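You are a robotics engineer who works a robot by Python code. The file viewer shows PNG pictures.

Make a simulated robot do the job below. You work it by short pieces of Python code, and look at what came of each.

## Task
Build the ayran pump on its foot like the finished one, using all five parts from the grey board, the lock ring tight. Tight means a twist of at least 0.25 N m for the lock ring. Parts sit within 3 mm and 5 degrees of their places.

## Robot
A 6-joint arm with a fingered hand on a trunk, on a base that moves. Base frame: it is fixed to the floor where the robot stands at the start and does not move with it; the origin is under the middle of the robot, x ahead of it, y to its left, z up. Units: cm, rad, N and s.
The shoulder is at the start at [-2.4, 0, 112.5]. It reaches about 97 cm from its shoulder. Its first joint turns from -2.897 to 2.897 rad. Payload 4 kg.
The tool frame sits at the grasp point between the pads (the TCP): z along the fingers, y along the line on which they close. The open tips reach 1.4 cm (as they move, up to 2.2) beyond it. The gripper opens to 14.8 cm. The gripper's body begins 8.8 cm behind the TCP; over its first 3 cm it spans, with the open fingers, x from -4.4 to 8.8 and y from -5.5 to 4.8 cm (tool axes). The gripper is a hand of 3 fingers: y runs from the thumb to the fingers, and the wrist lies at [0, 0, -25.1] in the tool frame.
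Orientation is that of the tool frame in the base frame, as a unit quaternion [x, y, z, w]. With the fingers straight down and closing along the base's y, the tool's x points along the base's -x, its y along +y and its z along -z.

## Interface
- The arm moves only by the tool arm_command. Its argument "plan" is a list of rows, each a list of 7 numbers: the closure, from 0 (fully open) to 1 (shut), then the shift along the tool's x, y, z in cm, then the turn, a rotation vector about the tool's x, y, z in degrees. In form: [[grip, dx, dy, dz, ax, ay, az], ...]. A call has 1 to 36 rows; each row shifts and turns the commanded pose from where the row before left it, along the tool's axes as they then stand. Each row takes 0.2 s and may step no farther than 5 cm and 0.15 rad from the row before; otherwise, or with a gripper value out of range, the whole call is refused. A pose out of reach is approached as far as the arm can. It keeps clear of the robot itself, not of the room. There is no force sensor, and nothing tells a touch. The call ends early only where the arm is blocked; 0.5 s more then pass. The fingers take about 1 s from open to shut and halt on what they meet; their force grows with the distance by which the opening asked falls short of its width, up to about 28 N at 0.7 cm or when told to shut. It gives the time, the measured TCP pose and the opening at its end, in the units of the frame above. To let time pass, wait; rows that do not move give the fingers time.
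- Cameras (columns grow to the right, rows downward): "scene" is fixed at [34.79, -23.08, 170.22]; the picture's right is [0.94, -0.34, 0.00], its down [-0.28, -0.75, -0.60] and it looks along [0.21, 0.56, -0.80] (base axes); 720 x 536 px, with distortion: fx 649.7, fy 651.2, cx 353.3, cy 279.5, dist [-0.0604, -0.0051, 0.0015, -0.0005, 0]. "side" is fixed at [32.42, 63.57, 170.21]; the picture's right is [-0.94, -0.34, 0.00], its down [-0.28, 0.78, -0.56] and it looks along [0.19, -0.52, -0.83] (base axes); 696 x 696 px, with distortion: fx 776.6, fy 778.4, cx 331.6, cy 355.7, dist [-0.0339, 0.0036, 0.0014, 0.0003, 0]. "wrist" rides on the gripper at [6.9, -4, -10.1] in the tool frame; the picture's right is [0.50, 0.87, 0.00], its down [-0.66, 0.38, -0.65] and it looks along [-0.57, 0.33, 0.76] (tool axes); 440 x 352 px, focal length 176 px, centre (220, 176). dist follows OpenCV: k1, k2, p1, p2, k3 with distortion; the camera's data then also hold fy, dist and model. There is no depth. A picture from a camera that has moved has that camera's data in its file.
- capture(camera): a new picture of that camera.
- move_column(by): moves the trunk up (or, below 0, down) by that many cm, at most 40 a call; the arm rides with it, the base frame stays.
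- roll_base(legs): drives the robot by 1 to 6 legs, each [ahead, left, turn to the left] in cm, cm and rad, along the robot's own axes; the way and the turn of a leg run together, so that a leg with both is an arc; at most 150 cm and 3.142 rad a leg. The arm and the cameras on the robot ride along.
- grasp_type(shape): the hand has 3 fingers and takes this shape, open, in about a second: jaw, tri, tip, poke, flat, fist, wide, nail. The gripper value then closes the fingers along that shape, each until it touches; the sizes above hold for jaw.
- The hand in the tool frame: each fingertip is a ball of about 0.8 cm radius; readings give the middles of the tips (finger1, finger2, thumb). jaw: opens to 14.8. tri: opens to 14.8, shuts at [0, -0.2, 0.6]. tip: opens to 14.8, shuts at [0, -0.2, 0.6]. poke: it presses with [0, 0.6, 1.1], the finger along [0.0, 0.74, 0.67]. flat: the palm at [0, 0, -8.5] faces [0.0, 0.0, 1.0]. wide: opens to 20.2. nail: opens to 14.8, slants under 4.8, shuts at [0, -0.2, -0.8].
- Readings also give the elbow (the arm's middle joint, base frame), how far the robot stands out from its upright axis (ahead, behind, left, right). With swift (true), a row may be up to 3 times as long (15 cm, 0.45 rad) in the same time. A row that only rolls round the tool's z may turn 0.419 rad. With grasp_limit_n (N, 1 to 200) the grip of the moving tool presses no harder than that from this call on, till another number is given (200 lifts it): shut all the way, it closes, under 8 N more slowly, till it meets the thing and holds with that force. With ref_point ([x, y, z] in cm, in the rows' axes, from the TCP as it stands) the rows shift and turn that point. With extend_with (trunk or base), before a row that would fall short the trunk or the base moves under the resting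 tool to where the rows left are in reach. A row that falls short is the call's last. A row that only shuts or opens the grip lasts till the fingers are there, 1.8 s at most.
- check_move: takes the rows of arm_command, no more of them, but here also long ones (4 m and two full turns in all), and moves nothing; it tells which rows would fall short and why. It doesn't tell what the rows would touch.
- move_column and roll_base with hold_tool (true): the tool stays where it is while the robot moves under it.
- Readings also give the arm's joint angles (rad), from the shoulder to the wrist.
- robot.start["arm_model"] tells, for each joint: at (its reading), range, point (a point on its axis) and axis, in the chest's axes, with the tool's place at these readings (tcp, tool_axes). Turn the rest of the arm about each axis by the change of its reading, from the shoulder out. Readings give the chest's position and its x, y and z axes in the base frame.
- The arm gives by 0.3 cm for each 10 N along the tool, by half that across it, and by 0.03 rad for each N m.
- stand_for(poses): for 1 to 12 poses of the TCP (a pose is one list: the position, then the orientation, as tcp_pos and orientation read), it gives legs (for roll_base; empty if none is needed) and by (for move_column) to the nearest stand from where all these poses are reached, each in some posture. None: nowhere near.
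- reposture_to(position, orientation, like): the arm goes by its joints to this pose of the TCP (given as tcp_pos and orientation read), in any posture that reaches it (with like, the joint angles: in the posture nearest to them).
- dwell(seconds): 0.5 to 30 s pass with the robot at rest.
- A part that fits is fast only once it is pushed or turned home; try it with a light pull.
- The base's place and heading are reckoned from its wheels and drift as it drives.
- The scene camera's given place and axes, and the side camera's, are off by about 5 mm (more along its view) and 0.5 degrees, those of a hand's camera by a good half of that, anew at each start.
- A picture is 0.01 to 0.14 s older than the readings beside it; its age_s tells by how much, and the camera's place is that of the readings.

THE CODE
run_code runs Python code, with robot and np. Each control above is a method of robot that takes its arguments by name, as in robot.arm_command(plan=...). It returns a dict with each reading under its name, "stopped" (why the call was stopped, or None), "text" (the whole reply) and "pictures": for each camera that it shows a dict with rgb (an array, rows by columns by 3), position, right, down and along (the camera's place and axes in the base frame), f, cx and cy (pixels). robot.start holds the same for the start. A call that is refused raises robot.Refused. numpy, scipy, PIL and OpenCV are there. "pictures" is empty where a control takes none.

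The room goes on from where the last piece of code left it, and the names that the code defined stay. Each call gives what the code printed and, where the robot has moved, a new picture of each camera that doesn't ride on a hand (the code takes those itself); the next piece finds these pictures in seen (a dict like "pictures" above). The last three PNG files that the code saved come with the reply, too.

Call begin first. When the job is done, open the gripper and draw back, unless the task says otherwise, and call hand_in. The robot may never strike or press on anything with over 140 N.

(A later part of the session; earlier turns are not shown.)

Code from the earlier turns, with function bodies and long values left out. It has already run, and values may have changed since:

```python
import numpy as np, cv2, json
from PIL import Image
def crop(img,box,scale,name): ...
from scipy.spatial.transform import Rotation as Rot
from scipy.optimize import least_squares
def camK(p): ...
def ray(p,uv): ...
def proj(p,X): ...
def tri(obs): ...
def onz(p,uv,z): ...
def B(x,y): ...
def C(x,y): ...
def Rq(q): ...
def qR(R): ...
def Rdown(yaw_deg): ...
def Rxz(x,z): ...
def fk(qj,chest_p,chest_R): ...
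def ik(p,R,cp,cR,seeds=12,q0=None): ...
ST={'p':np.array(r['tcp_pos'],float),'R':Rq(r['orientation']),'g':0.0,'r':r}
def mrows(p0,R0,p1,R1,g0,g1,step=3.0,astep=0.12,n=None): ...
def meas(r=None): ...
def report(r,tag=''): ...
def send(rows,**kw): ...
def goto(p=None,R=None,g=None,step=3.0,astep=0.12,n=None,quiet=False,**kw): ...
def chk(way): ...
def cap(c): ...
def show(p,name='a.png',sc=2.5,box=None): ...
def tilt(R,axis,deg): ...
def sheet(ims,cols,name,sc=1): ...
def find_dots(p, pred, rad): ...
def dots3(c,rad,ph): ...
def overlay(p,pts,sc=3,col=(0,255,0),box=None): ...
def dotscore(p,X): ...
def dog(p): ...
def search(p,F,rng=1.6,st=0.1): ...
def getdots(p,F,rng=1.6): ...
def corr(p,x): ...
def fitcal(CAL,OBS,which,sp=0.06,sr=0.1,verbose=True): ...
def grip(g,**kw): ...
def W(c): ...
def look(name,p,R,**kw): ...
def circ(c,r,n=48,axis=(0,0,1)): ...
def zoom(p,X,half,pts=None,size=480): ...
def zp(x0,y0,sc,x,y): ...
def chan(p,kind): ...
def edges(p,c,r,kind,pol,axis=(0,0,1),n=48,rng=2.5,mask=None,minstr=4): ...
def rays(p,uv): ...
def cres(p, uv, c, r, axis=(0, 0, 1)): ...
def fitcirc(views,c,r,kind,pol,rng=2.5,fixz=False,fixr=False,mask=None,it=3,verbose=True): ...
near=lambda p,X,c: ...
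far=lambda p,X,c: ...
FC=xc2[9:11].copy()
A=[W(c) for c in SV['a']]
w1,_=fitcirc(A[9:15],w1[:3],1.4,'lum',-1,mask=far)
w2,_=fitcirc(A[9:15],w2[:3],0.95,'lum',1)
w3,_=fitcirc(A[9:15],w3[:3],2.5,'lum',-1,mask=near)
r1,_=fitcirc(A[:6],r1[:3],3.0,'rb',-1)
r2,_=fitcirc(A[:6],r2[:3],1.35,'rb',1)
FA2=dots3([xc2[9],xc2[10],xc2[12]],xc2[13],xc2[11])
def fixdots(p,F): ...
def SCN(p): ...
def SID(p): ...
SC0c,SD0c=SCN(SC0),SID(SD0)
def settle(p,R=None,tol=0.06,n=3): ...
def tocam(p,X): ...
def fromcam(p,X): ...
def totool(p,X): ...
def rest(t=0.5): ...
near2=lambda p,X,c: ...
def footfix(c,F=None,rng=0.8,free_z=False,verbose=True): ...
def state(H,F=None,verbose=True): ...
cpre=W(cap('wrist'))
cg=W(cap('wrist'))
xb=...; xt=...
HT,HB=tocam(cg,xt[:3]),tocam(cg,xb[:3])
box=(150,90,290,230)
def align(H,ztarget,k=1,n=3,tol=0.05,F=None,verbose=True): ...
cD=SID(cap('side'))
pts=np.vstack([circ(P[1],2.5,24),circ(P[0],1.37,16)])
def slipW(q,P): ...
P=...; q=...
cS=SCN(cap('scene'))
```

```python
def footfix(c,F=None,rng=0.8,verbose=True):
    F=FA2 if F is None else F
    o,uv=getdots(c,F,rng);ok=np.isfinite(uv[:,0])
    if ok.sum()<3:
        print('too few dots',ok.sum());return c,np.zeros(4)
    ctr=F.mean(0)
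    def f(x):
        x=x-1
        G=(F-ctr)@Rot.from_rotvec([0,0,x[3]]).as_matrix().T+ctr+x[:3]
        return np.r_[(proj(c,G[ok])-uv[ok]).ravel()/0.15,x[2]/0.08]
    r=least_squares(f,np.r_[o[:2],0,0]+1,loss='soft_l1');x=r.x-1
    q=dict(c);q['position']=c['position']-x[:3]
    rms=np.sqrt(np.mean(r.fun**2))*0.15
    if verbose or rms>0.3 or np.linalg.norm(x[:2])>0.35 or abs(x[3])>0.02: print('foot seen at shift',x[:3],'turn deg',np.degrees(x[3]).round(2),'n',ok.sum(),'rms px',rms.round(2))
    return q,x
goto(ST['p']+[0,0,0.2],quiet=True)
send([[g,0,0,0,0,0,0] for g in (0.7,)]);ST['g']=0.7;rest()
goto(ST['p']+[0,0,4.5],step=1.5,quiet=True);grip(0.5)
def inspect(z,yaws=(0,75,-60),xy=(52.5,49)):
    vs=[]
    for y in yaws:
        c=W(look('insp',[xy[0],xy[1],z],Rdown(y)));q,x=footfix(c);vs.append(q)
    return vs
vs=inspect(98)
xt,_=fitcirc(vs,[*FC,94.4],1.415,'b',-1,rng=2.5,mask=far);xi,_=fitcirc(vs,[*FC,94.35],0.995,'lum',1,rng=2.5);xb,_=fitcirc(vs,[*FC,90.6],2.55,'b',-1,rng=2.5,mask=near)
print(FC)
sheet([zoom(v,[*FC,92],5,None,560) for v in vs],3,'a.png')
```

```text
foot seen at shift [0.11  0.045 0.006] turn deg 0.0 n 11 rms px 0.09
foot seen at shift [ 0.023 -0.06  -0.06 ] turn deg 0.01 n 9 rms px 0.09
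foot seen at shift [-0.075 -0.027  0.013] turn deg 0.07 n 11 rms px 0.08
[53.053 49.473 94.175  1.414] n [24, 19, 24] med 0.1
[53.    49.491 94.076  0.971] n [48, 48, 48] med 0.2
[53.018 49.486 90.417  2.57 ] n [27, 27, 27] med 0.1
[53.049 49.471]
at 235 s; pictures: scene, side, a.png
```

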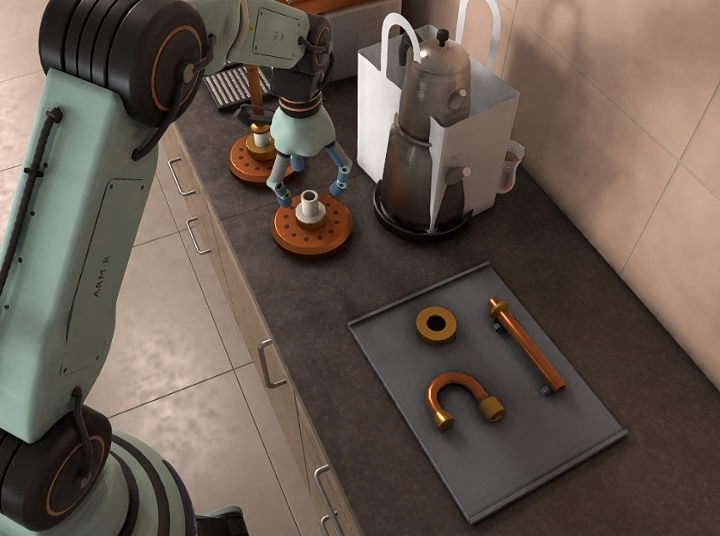

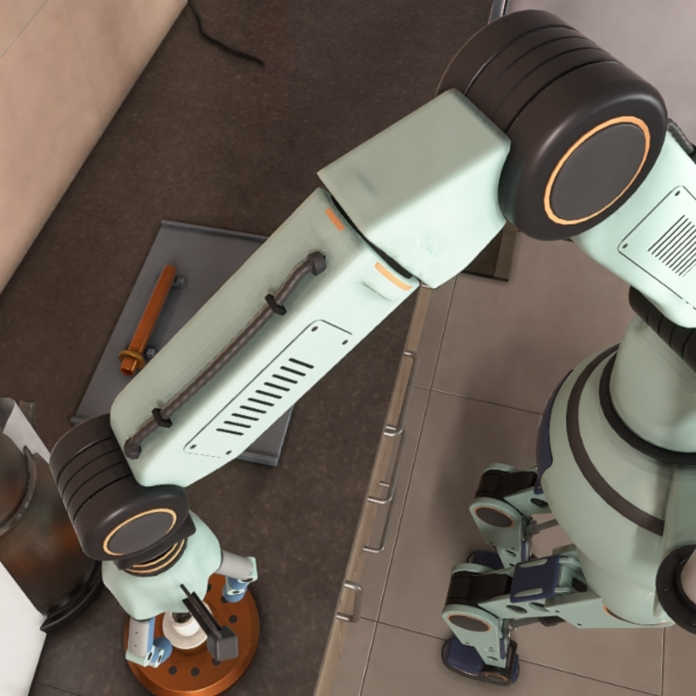

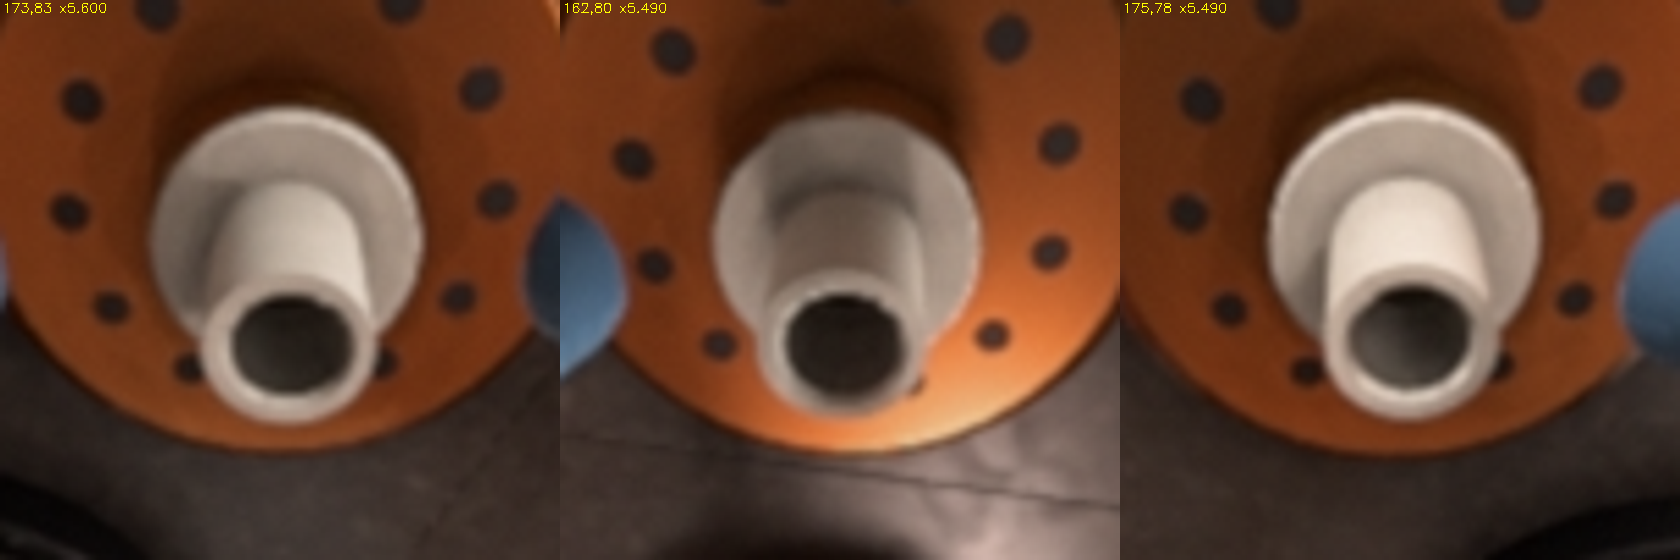

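```python
RG=np.array([64.465,23.175,88.3])
goto([53,44,101],Rdown(-20),quiet=True)
goto([60,26,99],Rdown(0),quiet=True)
grip(0.42)
goto([RG[0],RG[1],92.5],quiet=True);rest();c=W(cap('wrist'))
x,_=fitcirc([c],r1[:3],r1[3],'rb',-1,fixz=True,fixr=True);print(ST['r']['tcp_pos'])
goto([RG[0],RG[1],89.2],step=1.2)
for z in (88.8,88.5):
    goto([RG[0],RG[1],z],step=0.3);
rest();cpre=W(cap('wrist'))
x,_=fitcirc([cpre],r1[:3],r1[3],'rb',-1,fixz=True,fixr=True);x,_=fitcirc([cpre],r2[:3],r2[3],'rb',1,fixz=True,fixr=True)
print(ST['r']['tcp_pos'],ST['r']['fingertips'])
show(cpre)
```

```text
[64.538 23.27  88.287  3.073] n [48] med 0.1
[64.64, 23.12, 92.17]
 t 241.5 pos [64.64 23.09 89.09] err [ 0.175 -0.085 -0.11 ] rerr [-0.115  0.115 -0.115] w 8.51 q [-0.258  0.593  0.     1.719 -0.051  0.702 -1.274] 
 t 242.3 pos [64.59 23.1  88.77] err [ 0.125 -0.075 -0.03 ] rerr [ 0.115 -0.115 -0.229] w 8.51 q [-0.258  0.6    0.     1.721 -0.052  0.693 -1.274] 
 t 242.8 pos [64.62 23.18 88.46] err [ 0.155  0.005 -0.04 ] rerr [ 0.115 -0.115 -0.229] w 8.51 q [-0.258  0.604  0.     1.721 -0.052  0.688 -1.274] 
[64.507 23.221 88.287  3.073] n [48] med 0.21
[64.48  23.194 88.316  1.382] n [48] med 0.56
[64.6, 23.17, 88.45] [[4.39, 2.48, 0.59], [-4.36, 2.54, 0.56], [0.1, -5.13, 0.54]]
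at 243 s; pictures: scene, side, a.png
```

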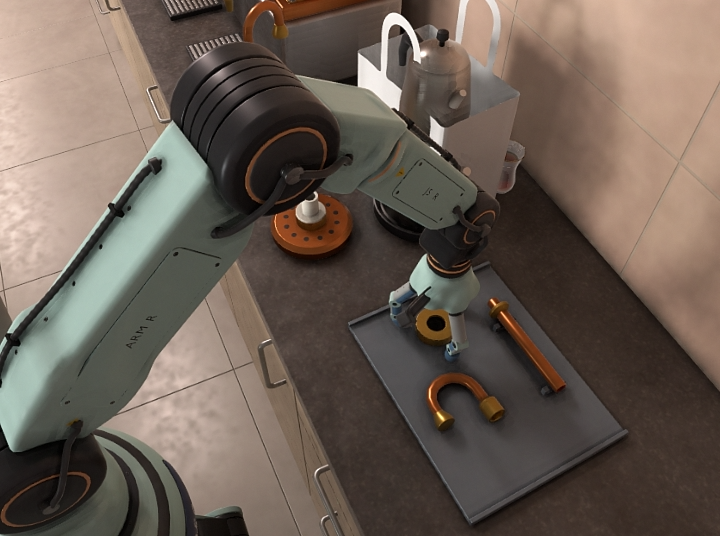

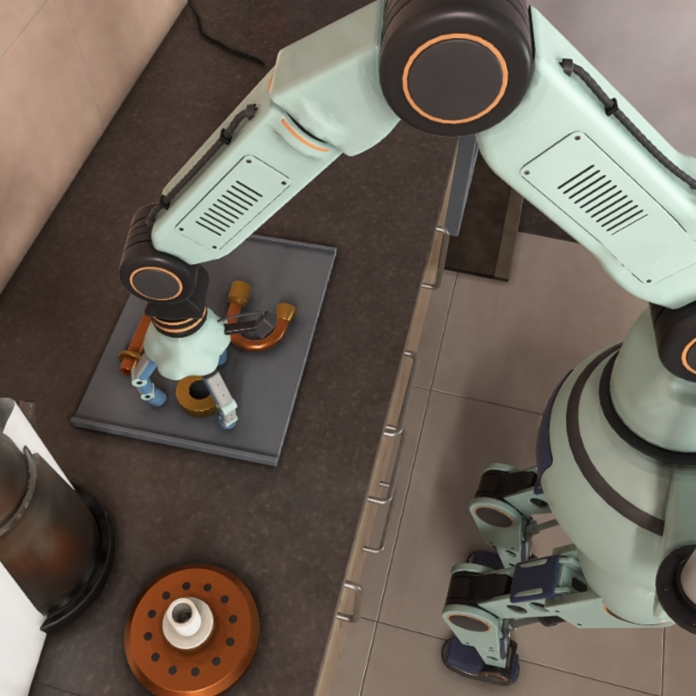

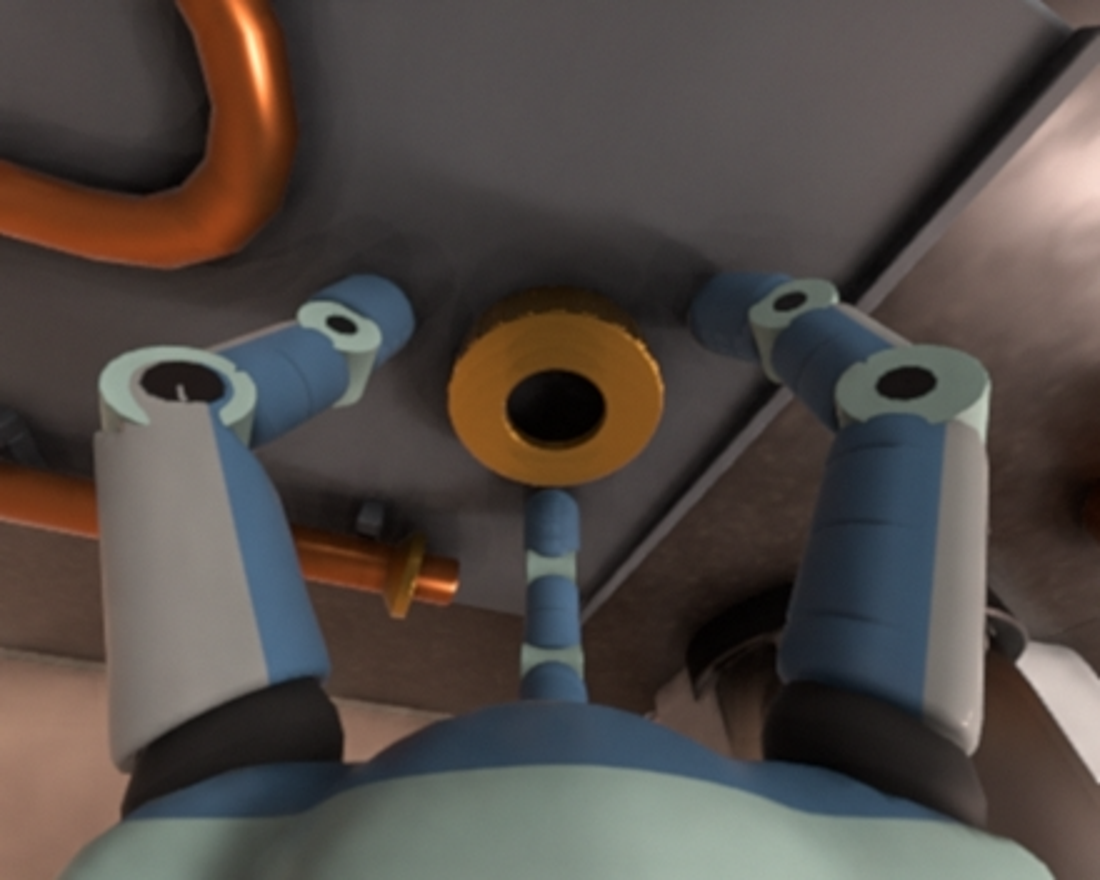

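```python
goto(ST['p']+[-0.07,0.02,-0.1],quiet=True);rest();cpre=W(cap('wrist'))
r=grip(1.0,grasp_limit_n=7.5);rest();report(ST['r']);print(ST['r']['fingertips'])
cg=W(cap('wrist'))
goto(ST['p']+[0,0,2],step=0.7,quiet=True);rest();cl=W(cap('wrist'));print(ST['r']['fingertips'],ST['r']['width'])
for c in (cpre,cg):
    xt,_=fitcirc([c],r1[:3],r1[3],'rb',-1,fixz=True,fixr=True,rng=4);xh,_=fitcirc([c],xt[:3],r2[3],'rb',1,fixz=True,fixr=True,mask=lambda p,X,c:not far(p,X,c))
    print(totool(c,xt[:3]),totool(c,xh[:3]))
box=(150,90,290,230)
sheet([overlay(cpre,[],4,box=box),overlay(cg,[],4,box=box),overlay(cl,[],4,box=box)],3,'a.png')
```

```text
t 246.5 pos [64.54 23.06 88.38] err [ 0.145 -0.135 -0.02 ] rerr [ 0.115  0.    -0.229] w 5.41 q [-0.258  0.607  0.     1.721 -0.051  0.686 -1.274] 
[[3.21, 1.92, 0.59], [-2.9, 1.73, 0.61], [0.02, -3.4, 0.65]]
[[3.21, 1.92, 0.59], [-2.9, 1.73, 0.61], [0.02, -3.4, 0.65]] 5.41
[64.65  23.225 88.287  3.073] n [48] med 0.39
[64.615 23.172 88.287  1.382] n [24] med 0.2
[-0.099  0.155  0.123] [-0.064  0.102  0.123]
[64.655 23.235 88.287  3.073] n [47] med 0.26
[64.615 23.173 88.287  1.382] n [23] med 0.18
[-0.114  0.175  0.093] [-0.075  0.114  0.093]
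at 248 s; pictures: scene, side, a.png
```

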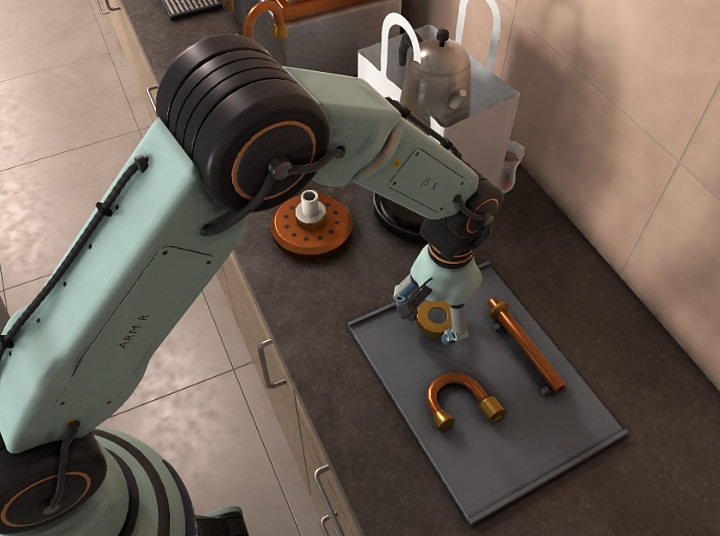

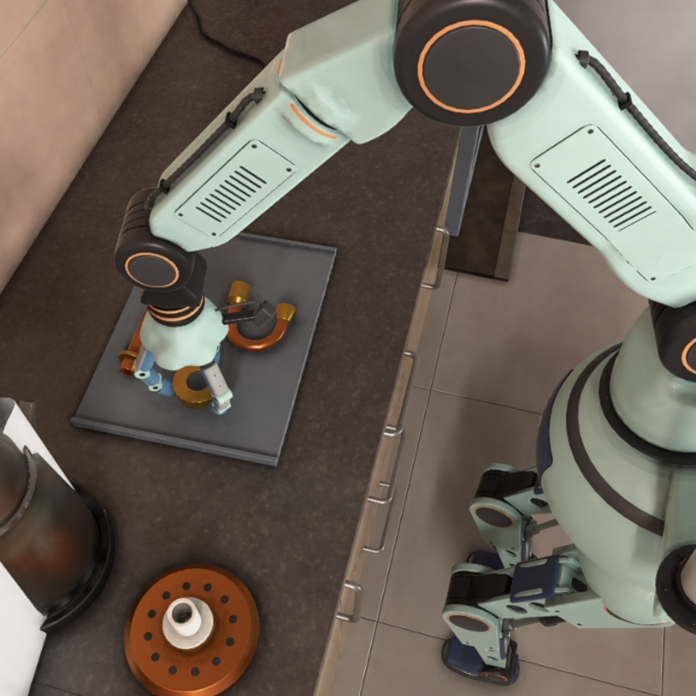

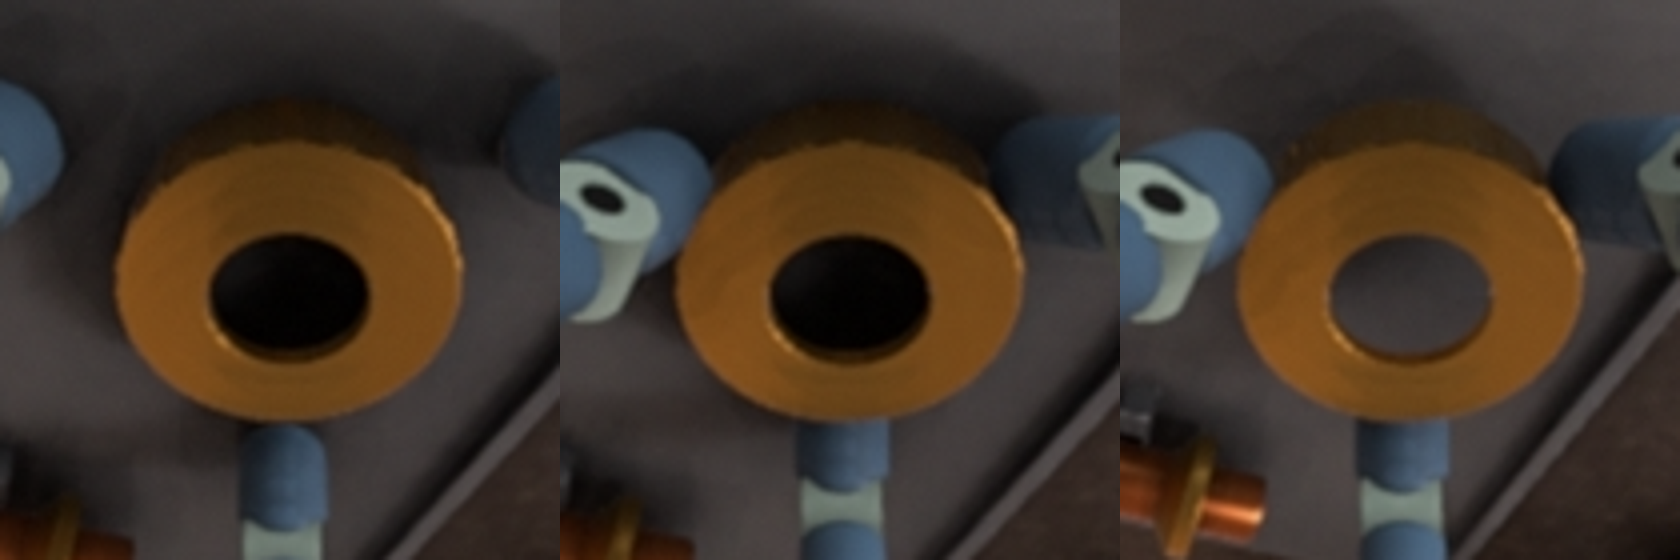

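```python
def ringfit(views,c,rng=3,verbose=True,mask=None):
    x,E=fitcirc(views,c,r1[3],'rb',-1,fixr=True,rng=rng,verbose=verbose,mask=mask);return x[:3]
for v in A[3:6]+[cpre,cg]:
    x=ringfit([v],r1[:3]);print('   tool',totool(v,x))
HR=tocam(cg,ringfit([cg],xt[:3]))
x=ringfit([cl],fromcam(cl,HR));print(totool(cl,x),tocam(cl,x)-HR)
goto(ST['p']+[0,0,9],quiet=True)
goto([FC[0],FC[1],98.5],Rdown(0),quiet=True)
goto([FC[0],FC[1],98.5],Rdown(70),quiet=True)
q,P=state([HR])
cS=SCN(cap('scene'));cD=SID(cap('side'))
pts=np.vstack([circ(P[0],3.05,24),circ(P[0],1.4,16)])
sheet([zoom(v,P[0]-[0,0,1.5],5.5,pts,560) for v in (q,cS,cD)],3,'a.png')
```

```text
[64.471 23.211 88.169  3.073] n [48] med 0.11
   tool [-0.456 -0.196  6.761]
[64.444 23.174 88.31   3.073] n [48] med 0.11
   tool [-0.201  0.228  6.77 ]
[64.496 23.238 88.304  3.073] n [48] med 0.1
   tool [1.131 0.503 6.685]
[64.589 23.193 88.396  3.073] n [48] med 0.19
   tool [-0.039  0.123  0.015]
[64.603 23.204 88.38   3.073] n [48] med 0.2
   tool [-0.062  0.144  0.   ]
[64.603 23.204 88.38   3.073] n [48] med 0.2
[64.55  23.236 90.375  3.073] n [48] med 0.19
[0.    0.126 0.075] [ 0.013 -0.008  0.043]
foot seen at shift [ 0.078 -0.122  0.   ] turn deg 0.06 n 7 rms px 0.03
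  cmd [53.049 49.471 98.5  ] read [53.3  49.34 98.55] part [-0.034 -0.069 98.508]
at 255 s; pictures: scene, side, a.png
```

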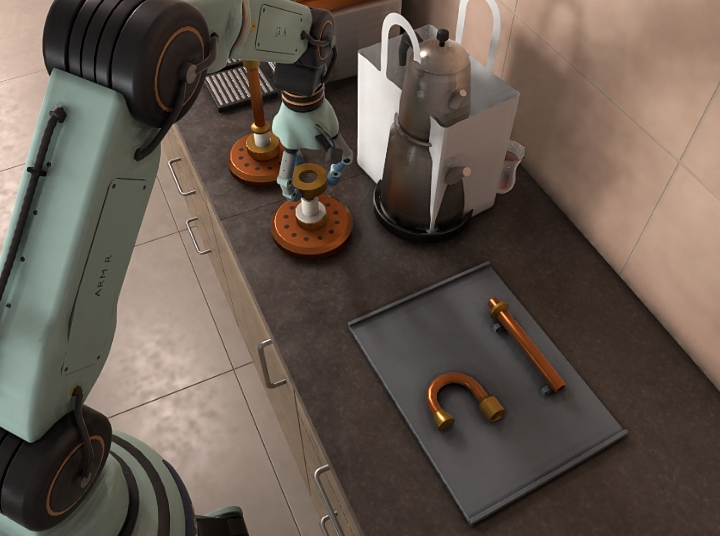

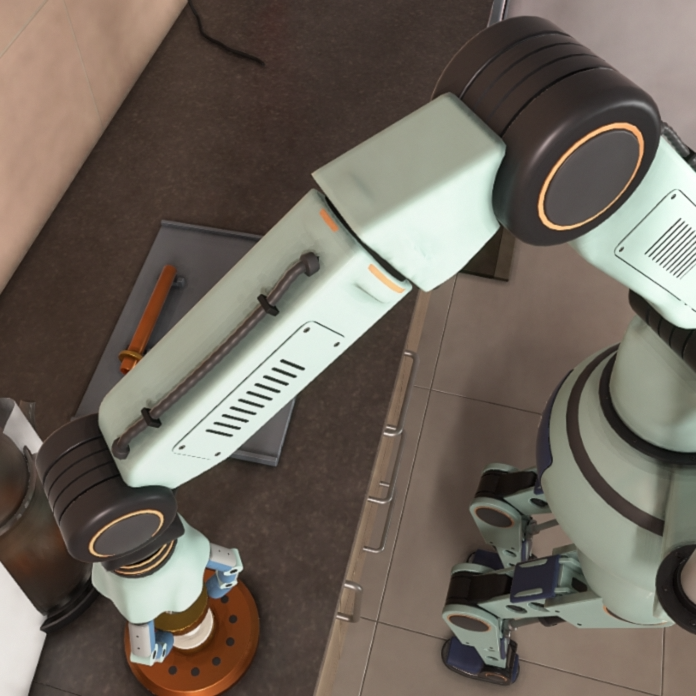

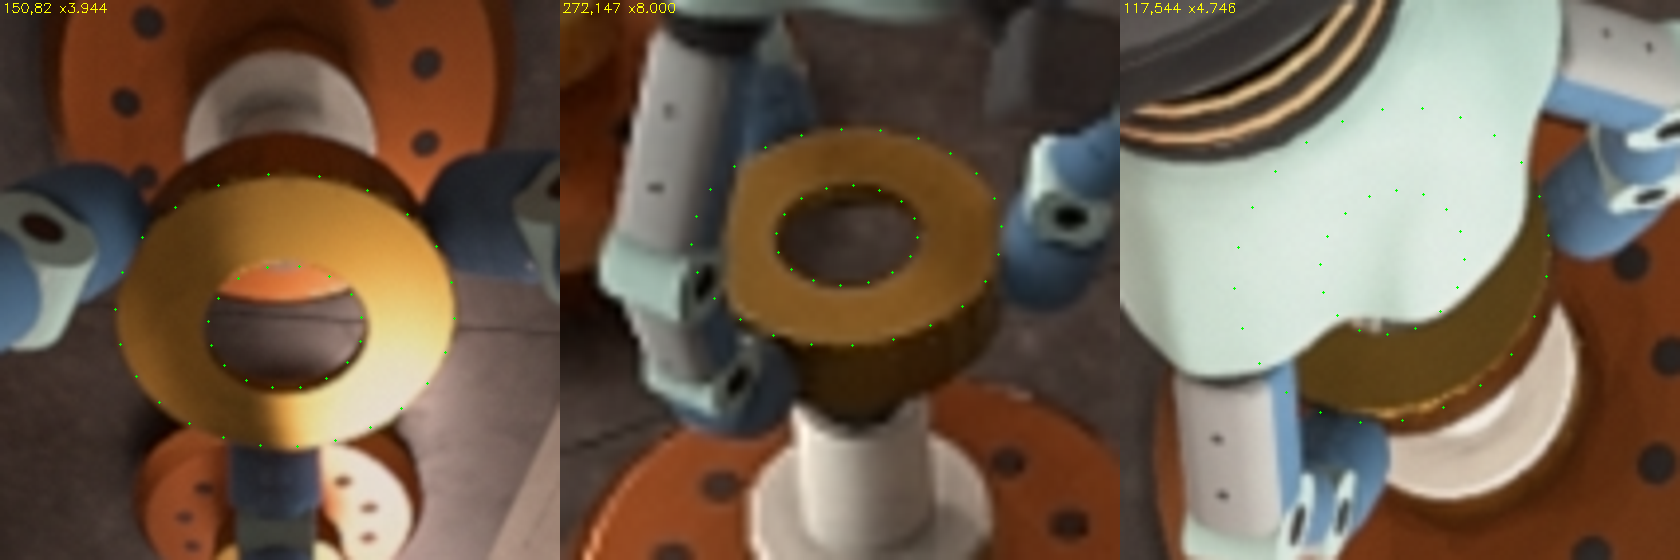

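```python
x=ringfit([q,cS],P[0],rng=2,mask=lambda p,X,c: p['f']<300 or (X-c)[0]>-2.0);print(x-np.r_[FC,0])
q,P=align([HR],96.6,k=0)
q,P=align([HR],94.9,k=0,tol=0.04)
cS=SCN(cap('scene'));cD=SID(cap('side'))
x=ringfit([q],P[0],rng=2);print(x-np.r_[FC,0])
x=ringfit([q,cS],P[0],rng=2,mask=lambda p,X,c: p['f']<300 or (X-c)[0]>-2.0);print(x-np.r_[FC,0])
pts=np.vstack([circ(P[0],3.05,24),circ(P[0],1.4,16)])
sheet([zoom(v,P[0]-[0,0,0.5],4.5,pts,560) for v in (q,cS,cD)]+[zoom(v,P[0]-[0,0,0.5],4.5,None,560) for v in (q,cS,cD)],3,'a.png')
```

```text
[52.987 49.476 98.489  3.073] n [40, 33] med 0.27
[-0.061  0.005 98.489]
cmd [53.159 49.503 96.578] read [53.36, 49.39, 96.59] part [ 0.006 -0.006 96.58 ]
cmd [53.055 49.532 94.857] read [53.19, 49.46, 94.86] part [ 0.022  0.015 94.873]
[53.02  49.569 94.882  3.073] n [39] med 0.21
[-0.029  0.099 94.882]
[53.023 49.566 94.865  3.073] n [40, 33] med 0.2
[-0.026  0.096 94.865]
at 261 s; pictures: scene, side, a.png
```

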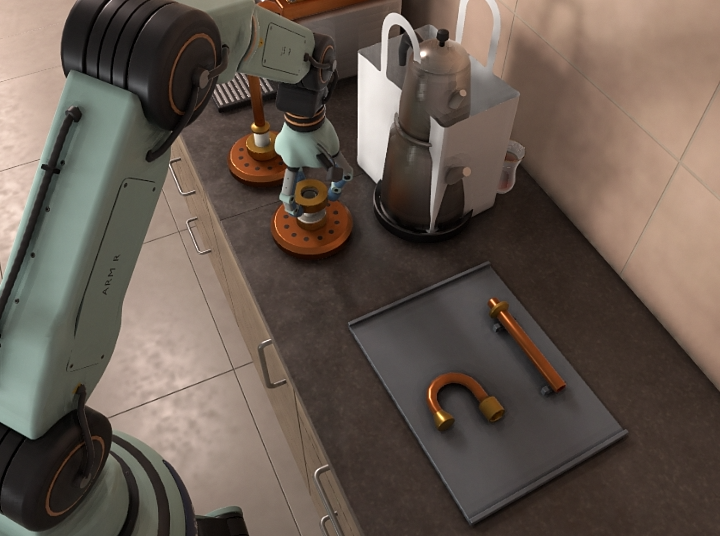

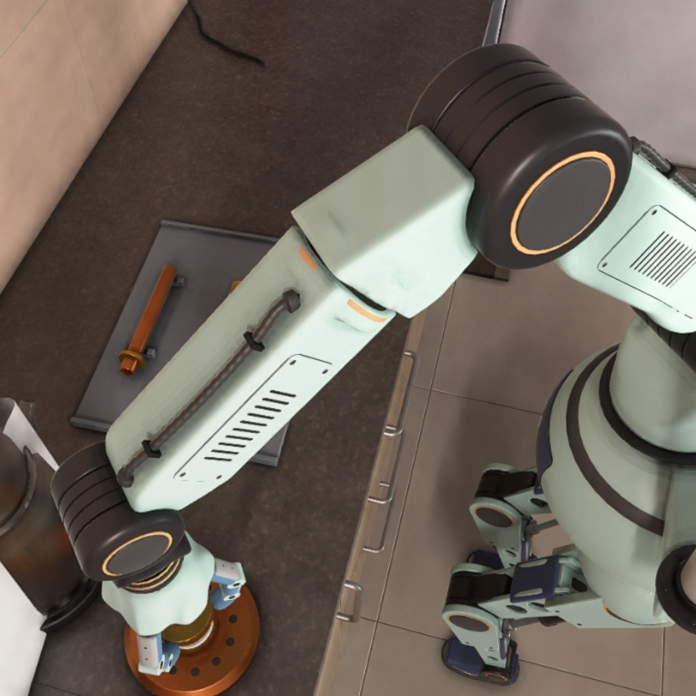

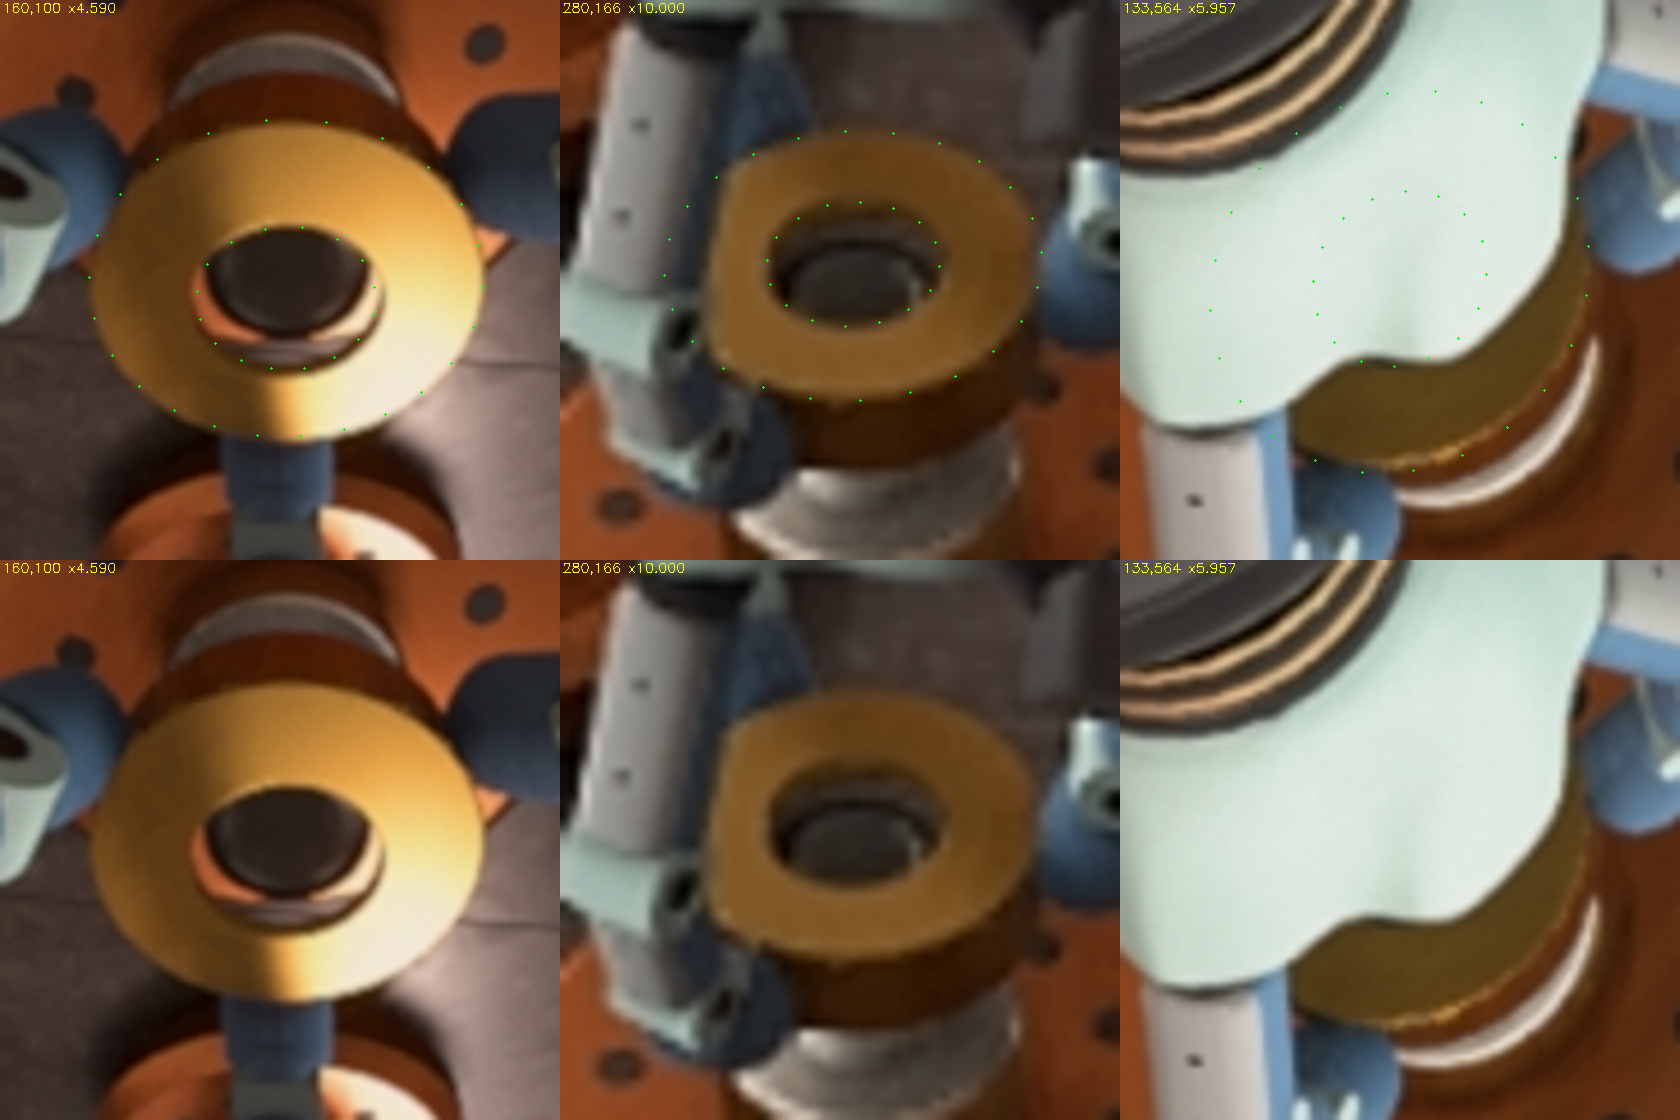

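```python
HR=tocam(q,0.3*P[0]+0.7*x)
def ringstate(verbose=True):
    rest();c=W(cap('wrist'));q,xf=footfix(c,verbose=False);P=fromcam(q,HR);x=ringfit([q],P,rng=3,verbose=False)
    yaw=np.degrees(Rot.from_matrix(q['Rt']@ST['R'].T).as_rotvec())
    if verbose: print('cmd',ST['p'],'read',ST['r']['tcp_pos'],'held',np.r_[P[:2]-FC,P[2]],'seen',np.r_[x[:2]-FC,x[2]],'rerr',yaw.round(2),'footturn',np.degrees(xf[3]).round(2))
    return q,P,x
for z in (94.3,93.7,93.0,92.5,92.2,92.0,91.8,91.6,91.4,91.2,91.0):
    e=FC-fromcam(q,HR)[:2]
    goto([ST['p'][0]+0.6*e[0],ST['p'][1]+0.6*e[1],z],step=0.3,quiet=True)
    q,P,x=ringstate()
    if x[2]-z>0.25: break
cS=SCN(cap('scene'))
sheet([zoom(v,x-[0,0,0.5],5.5,None,560) for v in (q,cS)],2,'a.png')
```

```text
cmd [53.062 49.489 94.3  ] read [53.26, 49.37, 94.38] held [-0.046  0.005 94.374] seen [-0.054  0.02  94.414] rerr [ 0.09  0.07 -0.36] footturn 0.12
cmd [53.09  49.486 93.7  ] read [53.41, 49.52, 94.13] held [-0.023  0.073 94.045] seen [-0.002 -0.082 94.339] rerr [ 0.41  0.01 -0.36] footturn 0.14
at 263 s; pictures: scene, side, a.png
```

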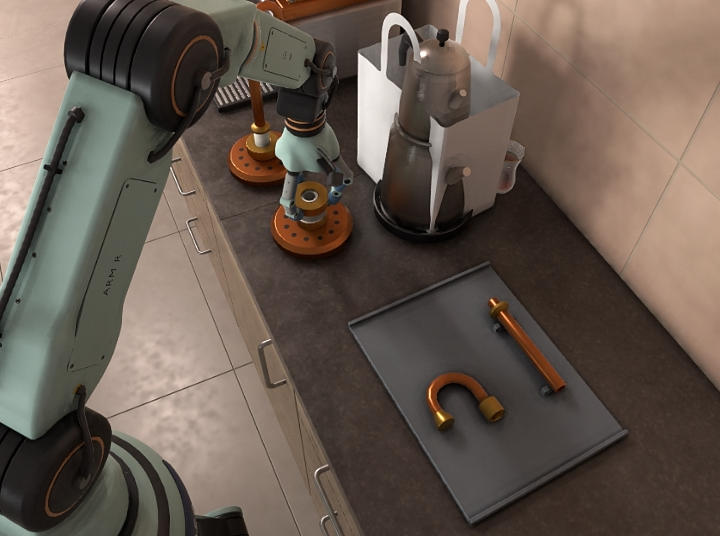

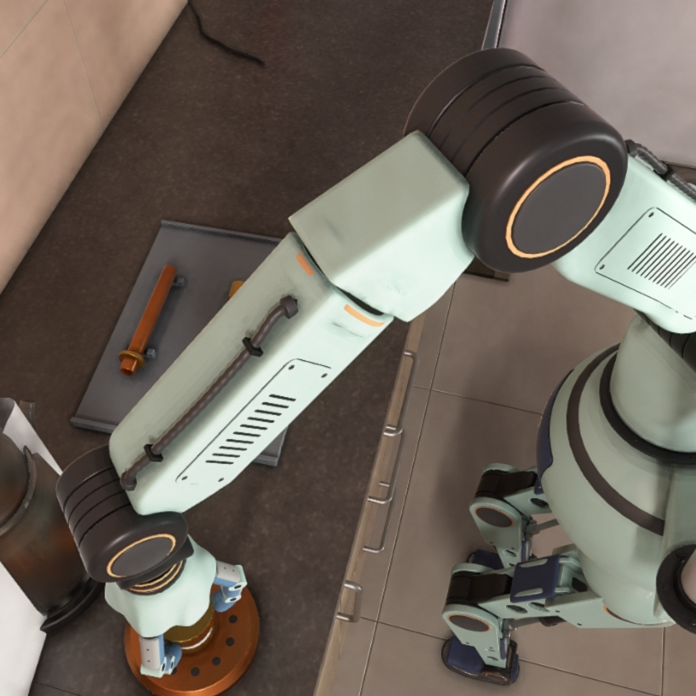

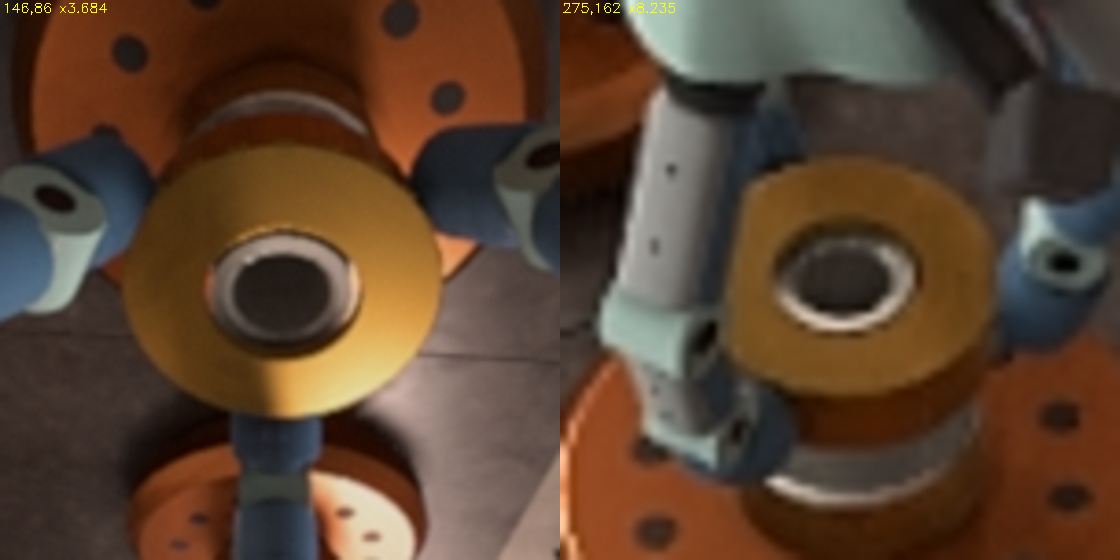

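```python
def ringfit5(views,c,rng=3,hole=True,verbose=True,ax0=(0,0)):
    x=np.r_[c,ax0].astype(float)
    for it in range(4):
        ax=[x[3],x[4],1]
        E=[edges(p,x[:3],r1[3],'rb',-1,axis=ax,rng=rng if it<2 else 1.5,mask=lambda X,p=p: p['f']<300 or (X-x[:3])[0]>-1.8) for p in views]
        f=lambda y:np.concatenate([cres(p,e,y[:3],r1[3],[y[3],y[4],1]) for p,e in zip(views,E)])
        rr=least_squares(f,x,loss='soft_l1',f_scale=0.3);x=rr.x
    if verbose: print('ring',np.r_[x[:2]-FC,x[2]],'tilt deg',np.degrees(x[3:]),'n',[len(e) for e in E],'med',np.median(np.abs(rr.fun)).round(2))
    return x
qc=q;xx=ringfit5([q,cS],x)
goto(ST['p']+[0,0,1.3],step=0.4,quiet=True)
q,P,x=ringstate();cS=SCN(cap('scene'));cD=SID(cap('side'))
xx=ringfit5([q,cS],x);xx=ringfit5([q],x)
pts=np.vstack([circ(xx[:3],3.05,24,[xx[3],xx[4],1]),circ(xx[:3],1.45,16,[xx[3],xx[4],1])])
sheet([zoom(v,P-[0,0,0.5],4.5,pts,560) for v in (q,cS,cD)],3,'a.png')
```

```text
ring [-0.018  0.071 94.17 ] tilt deg [ 1.101 -4.826] n [39, 32] med 0.19
cmd [53.09  49.486 95.   ] read [53.27, 49.39, 95.0] held [-0.034  0.024 94.908] seen [-0.033  0.013 95.072] rerr [ 0.09  0.07 -0.36] footturn -0.03
ring [-0.026  0.106 94.922] tilt deg [ 1.209 -2.263] n [40, 32] med 0.21
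ring [-0.042  0.107 94.943] tilt deg [ 0.677 -2.309] n [39] med 0.2
at 265 s; pictures: scene, side, a.png
```

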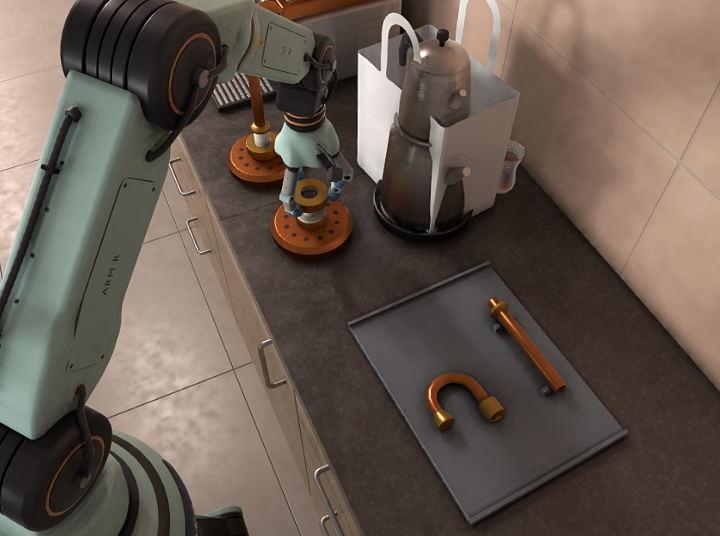

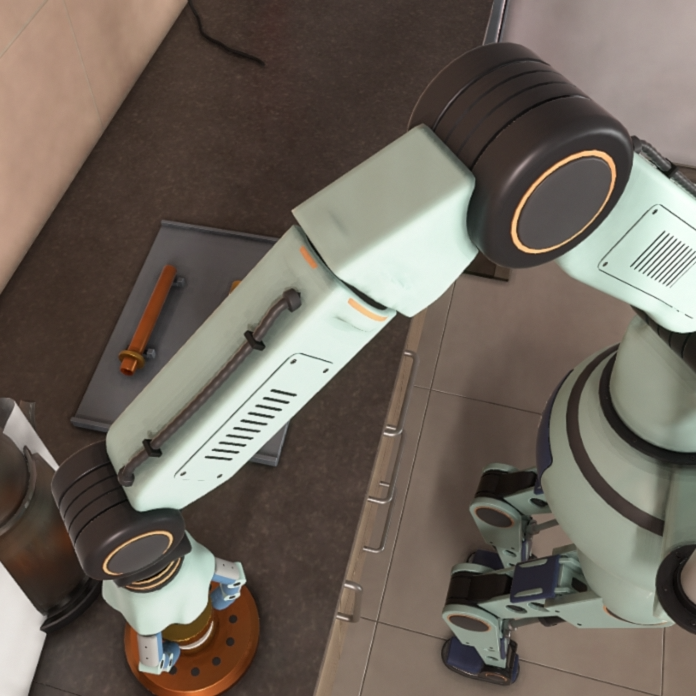

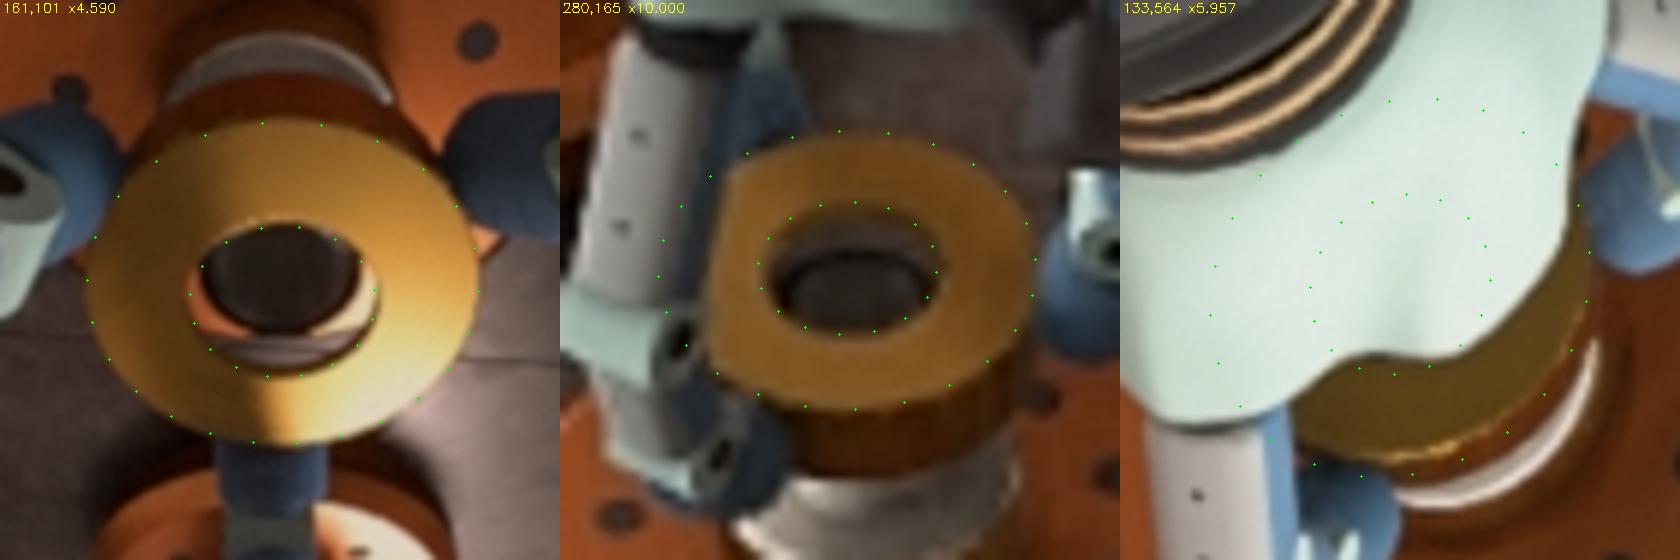

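```python
xn,_=fitcirc([qc],[*FC,94.076],0.971,'lum',1,rng=2.5,fixz=True);print(xn[:2]-FC)
xc5=ringfit5([qc],[*FC,94.2])
ax=[xc5[3],xc5[4],1]
pts=np.vstack([circ([*FC,94.175],1.40,24),circ([*FC,94.076],0.97,24)])
pts2=np.vstack([circ(xc5[:3],1.5,24,ax),circ(xc5[:3]-0.35*np.array(ax),1.5,24,ax)])
def bright(p,g=0.6):
    q=dict(p);q['rgb']=(255*(p['rgb']/255.)**g).astype(np.uint8);return q
sheet([zoom(bright(qc),[*FC,94.2],2.3,pp,560) for pp in (None,pts,pts2)]+[zoom(bright(v),X,2.3,None,560) for v,X in ((cl,fromcam(cl,HR)),(cg,fromcam(cg,HR)),(q,fromcam(q,HR)))],3,'a.png')
```

```text
[53.053 49.447 94.076  0.956] n [48] med 0.1
[ 0.004 -0.024]
ring [-0.037  0.084 94.162] tilt deg [ 0.46  -5.056] n [39] med 0.2
at 265 s; pictures: a.png
```

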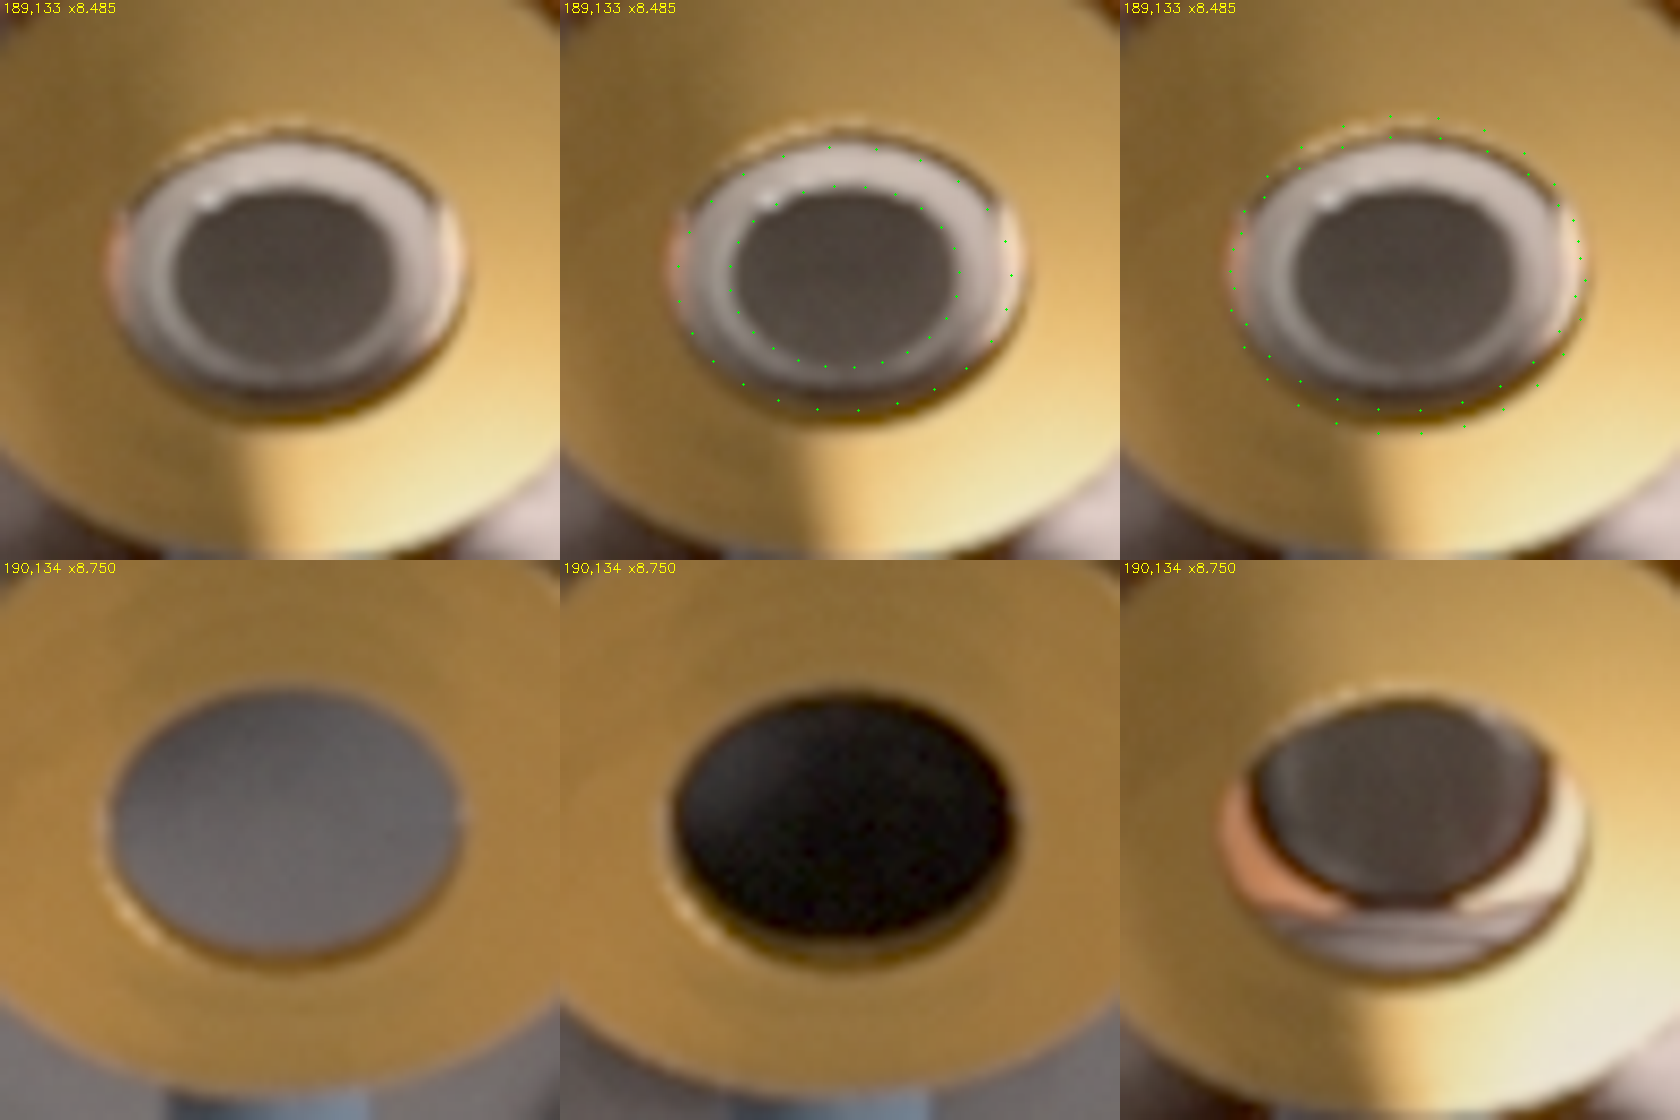

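```python
for v in (cpre,cg,cl):
    x5=ringfit5([v],fromcam(v,HR));print('  tilt in tool',np.degrees(v['Rt'].T@np.r_[x5[3:],1])[:2])
x5=ringfit5([q],fromcam(q,HR));print('  tilt in tool',np.degrees(q['Rt'].T@np.r_[x5[3:],1])[:2])
# ring in the side camera: highlight of the top edge
for v,c0,z in ((SD0c,r1[:3],88.3),(cD,xx[:3],xx[2])):
    def msk(X,v=v,c0=c0): 
        d=(X-c0)[:2];a=np.degrees(np.arctan2(d[1],d[0]))%360;return 85<a<165
    E=edges(v,c0,3.0,'gb',-1,rng=3,mask=msk,n=72)
    X=np.array([onz(v,u,z) for u in E]);print(np.linalg.norm(X[:,:2]-c0[:2],axis=1).round(2))
```

```text
ring [ 11.536 -26.272  88.394] tilt deg [-0.408  0.515] n [48] med 0.19
  tilt in tool [0.296 0.628]
ring [ 11.529 -26.264  88.41 ] tilt deg [-0.142  0.998] n [48] med 0.19
  tilt in tool [0.147 1.112]
ring [ 11.477 -26.232  90.409] tilt deg [-0.107  1.06 ] n [48] med 0.11
  tilt in tool [0.111 1.174]
ring [-0.042  0.109 94.939] tilt deg [ 0.698 -2.405] n [39] med 0.21
  tilt in tool [ 1.946 -1.397]
[3.02 2.97 3.03 3.05 3.02 3.05 3.11 3.08 3.04 3.06 2.95 3.02 3.01 3.02 3.01]
[2.79 2.79 2.81 2.8  2.86 2.84 2.82 2.84 2.88 2.87 3.24 3.26 3.21 3.26 3.25]
at 265 s; pictures: none, as the robot has not moved
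```

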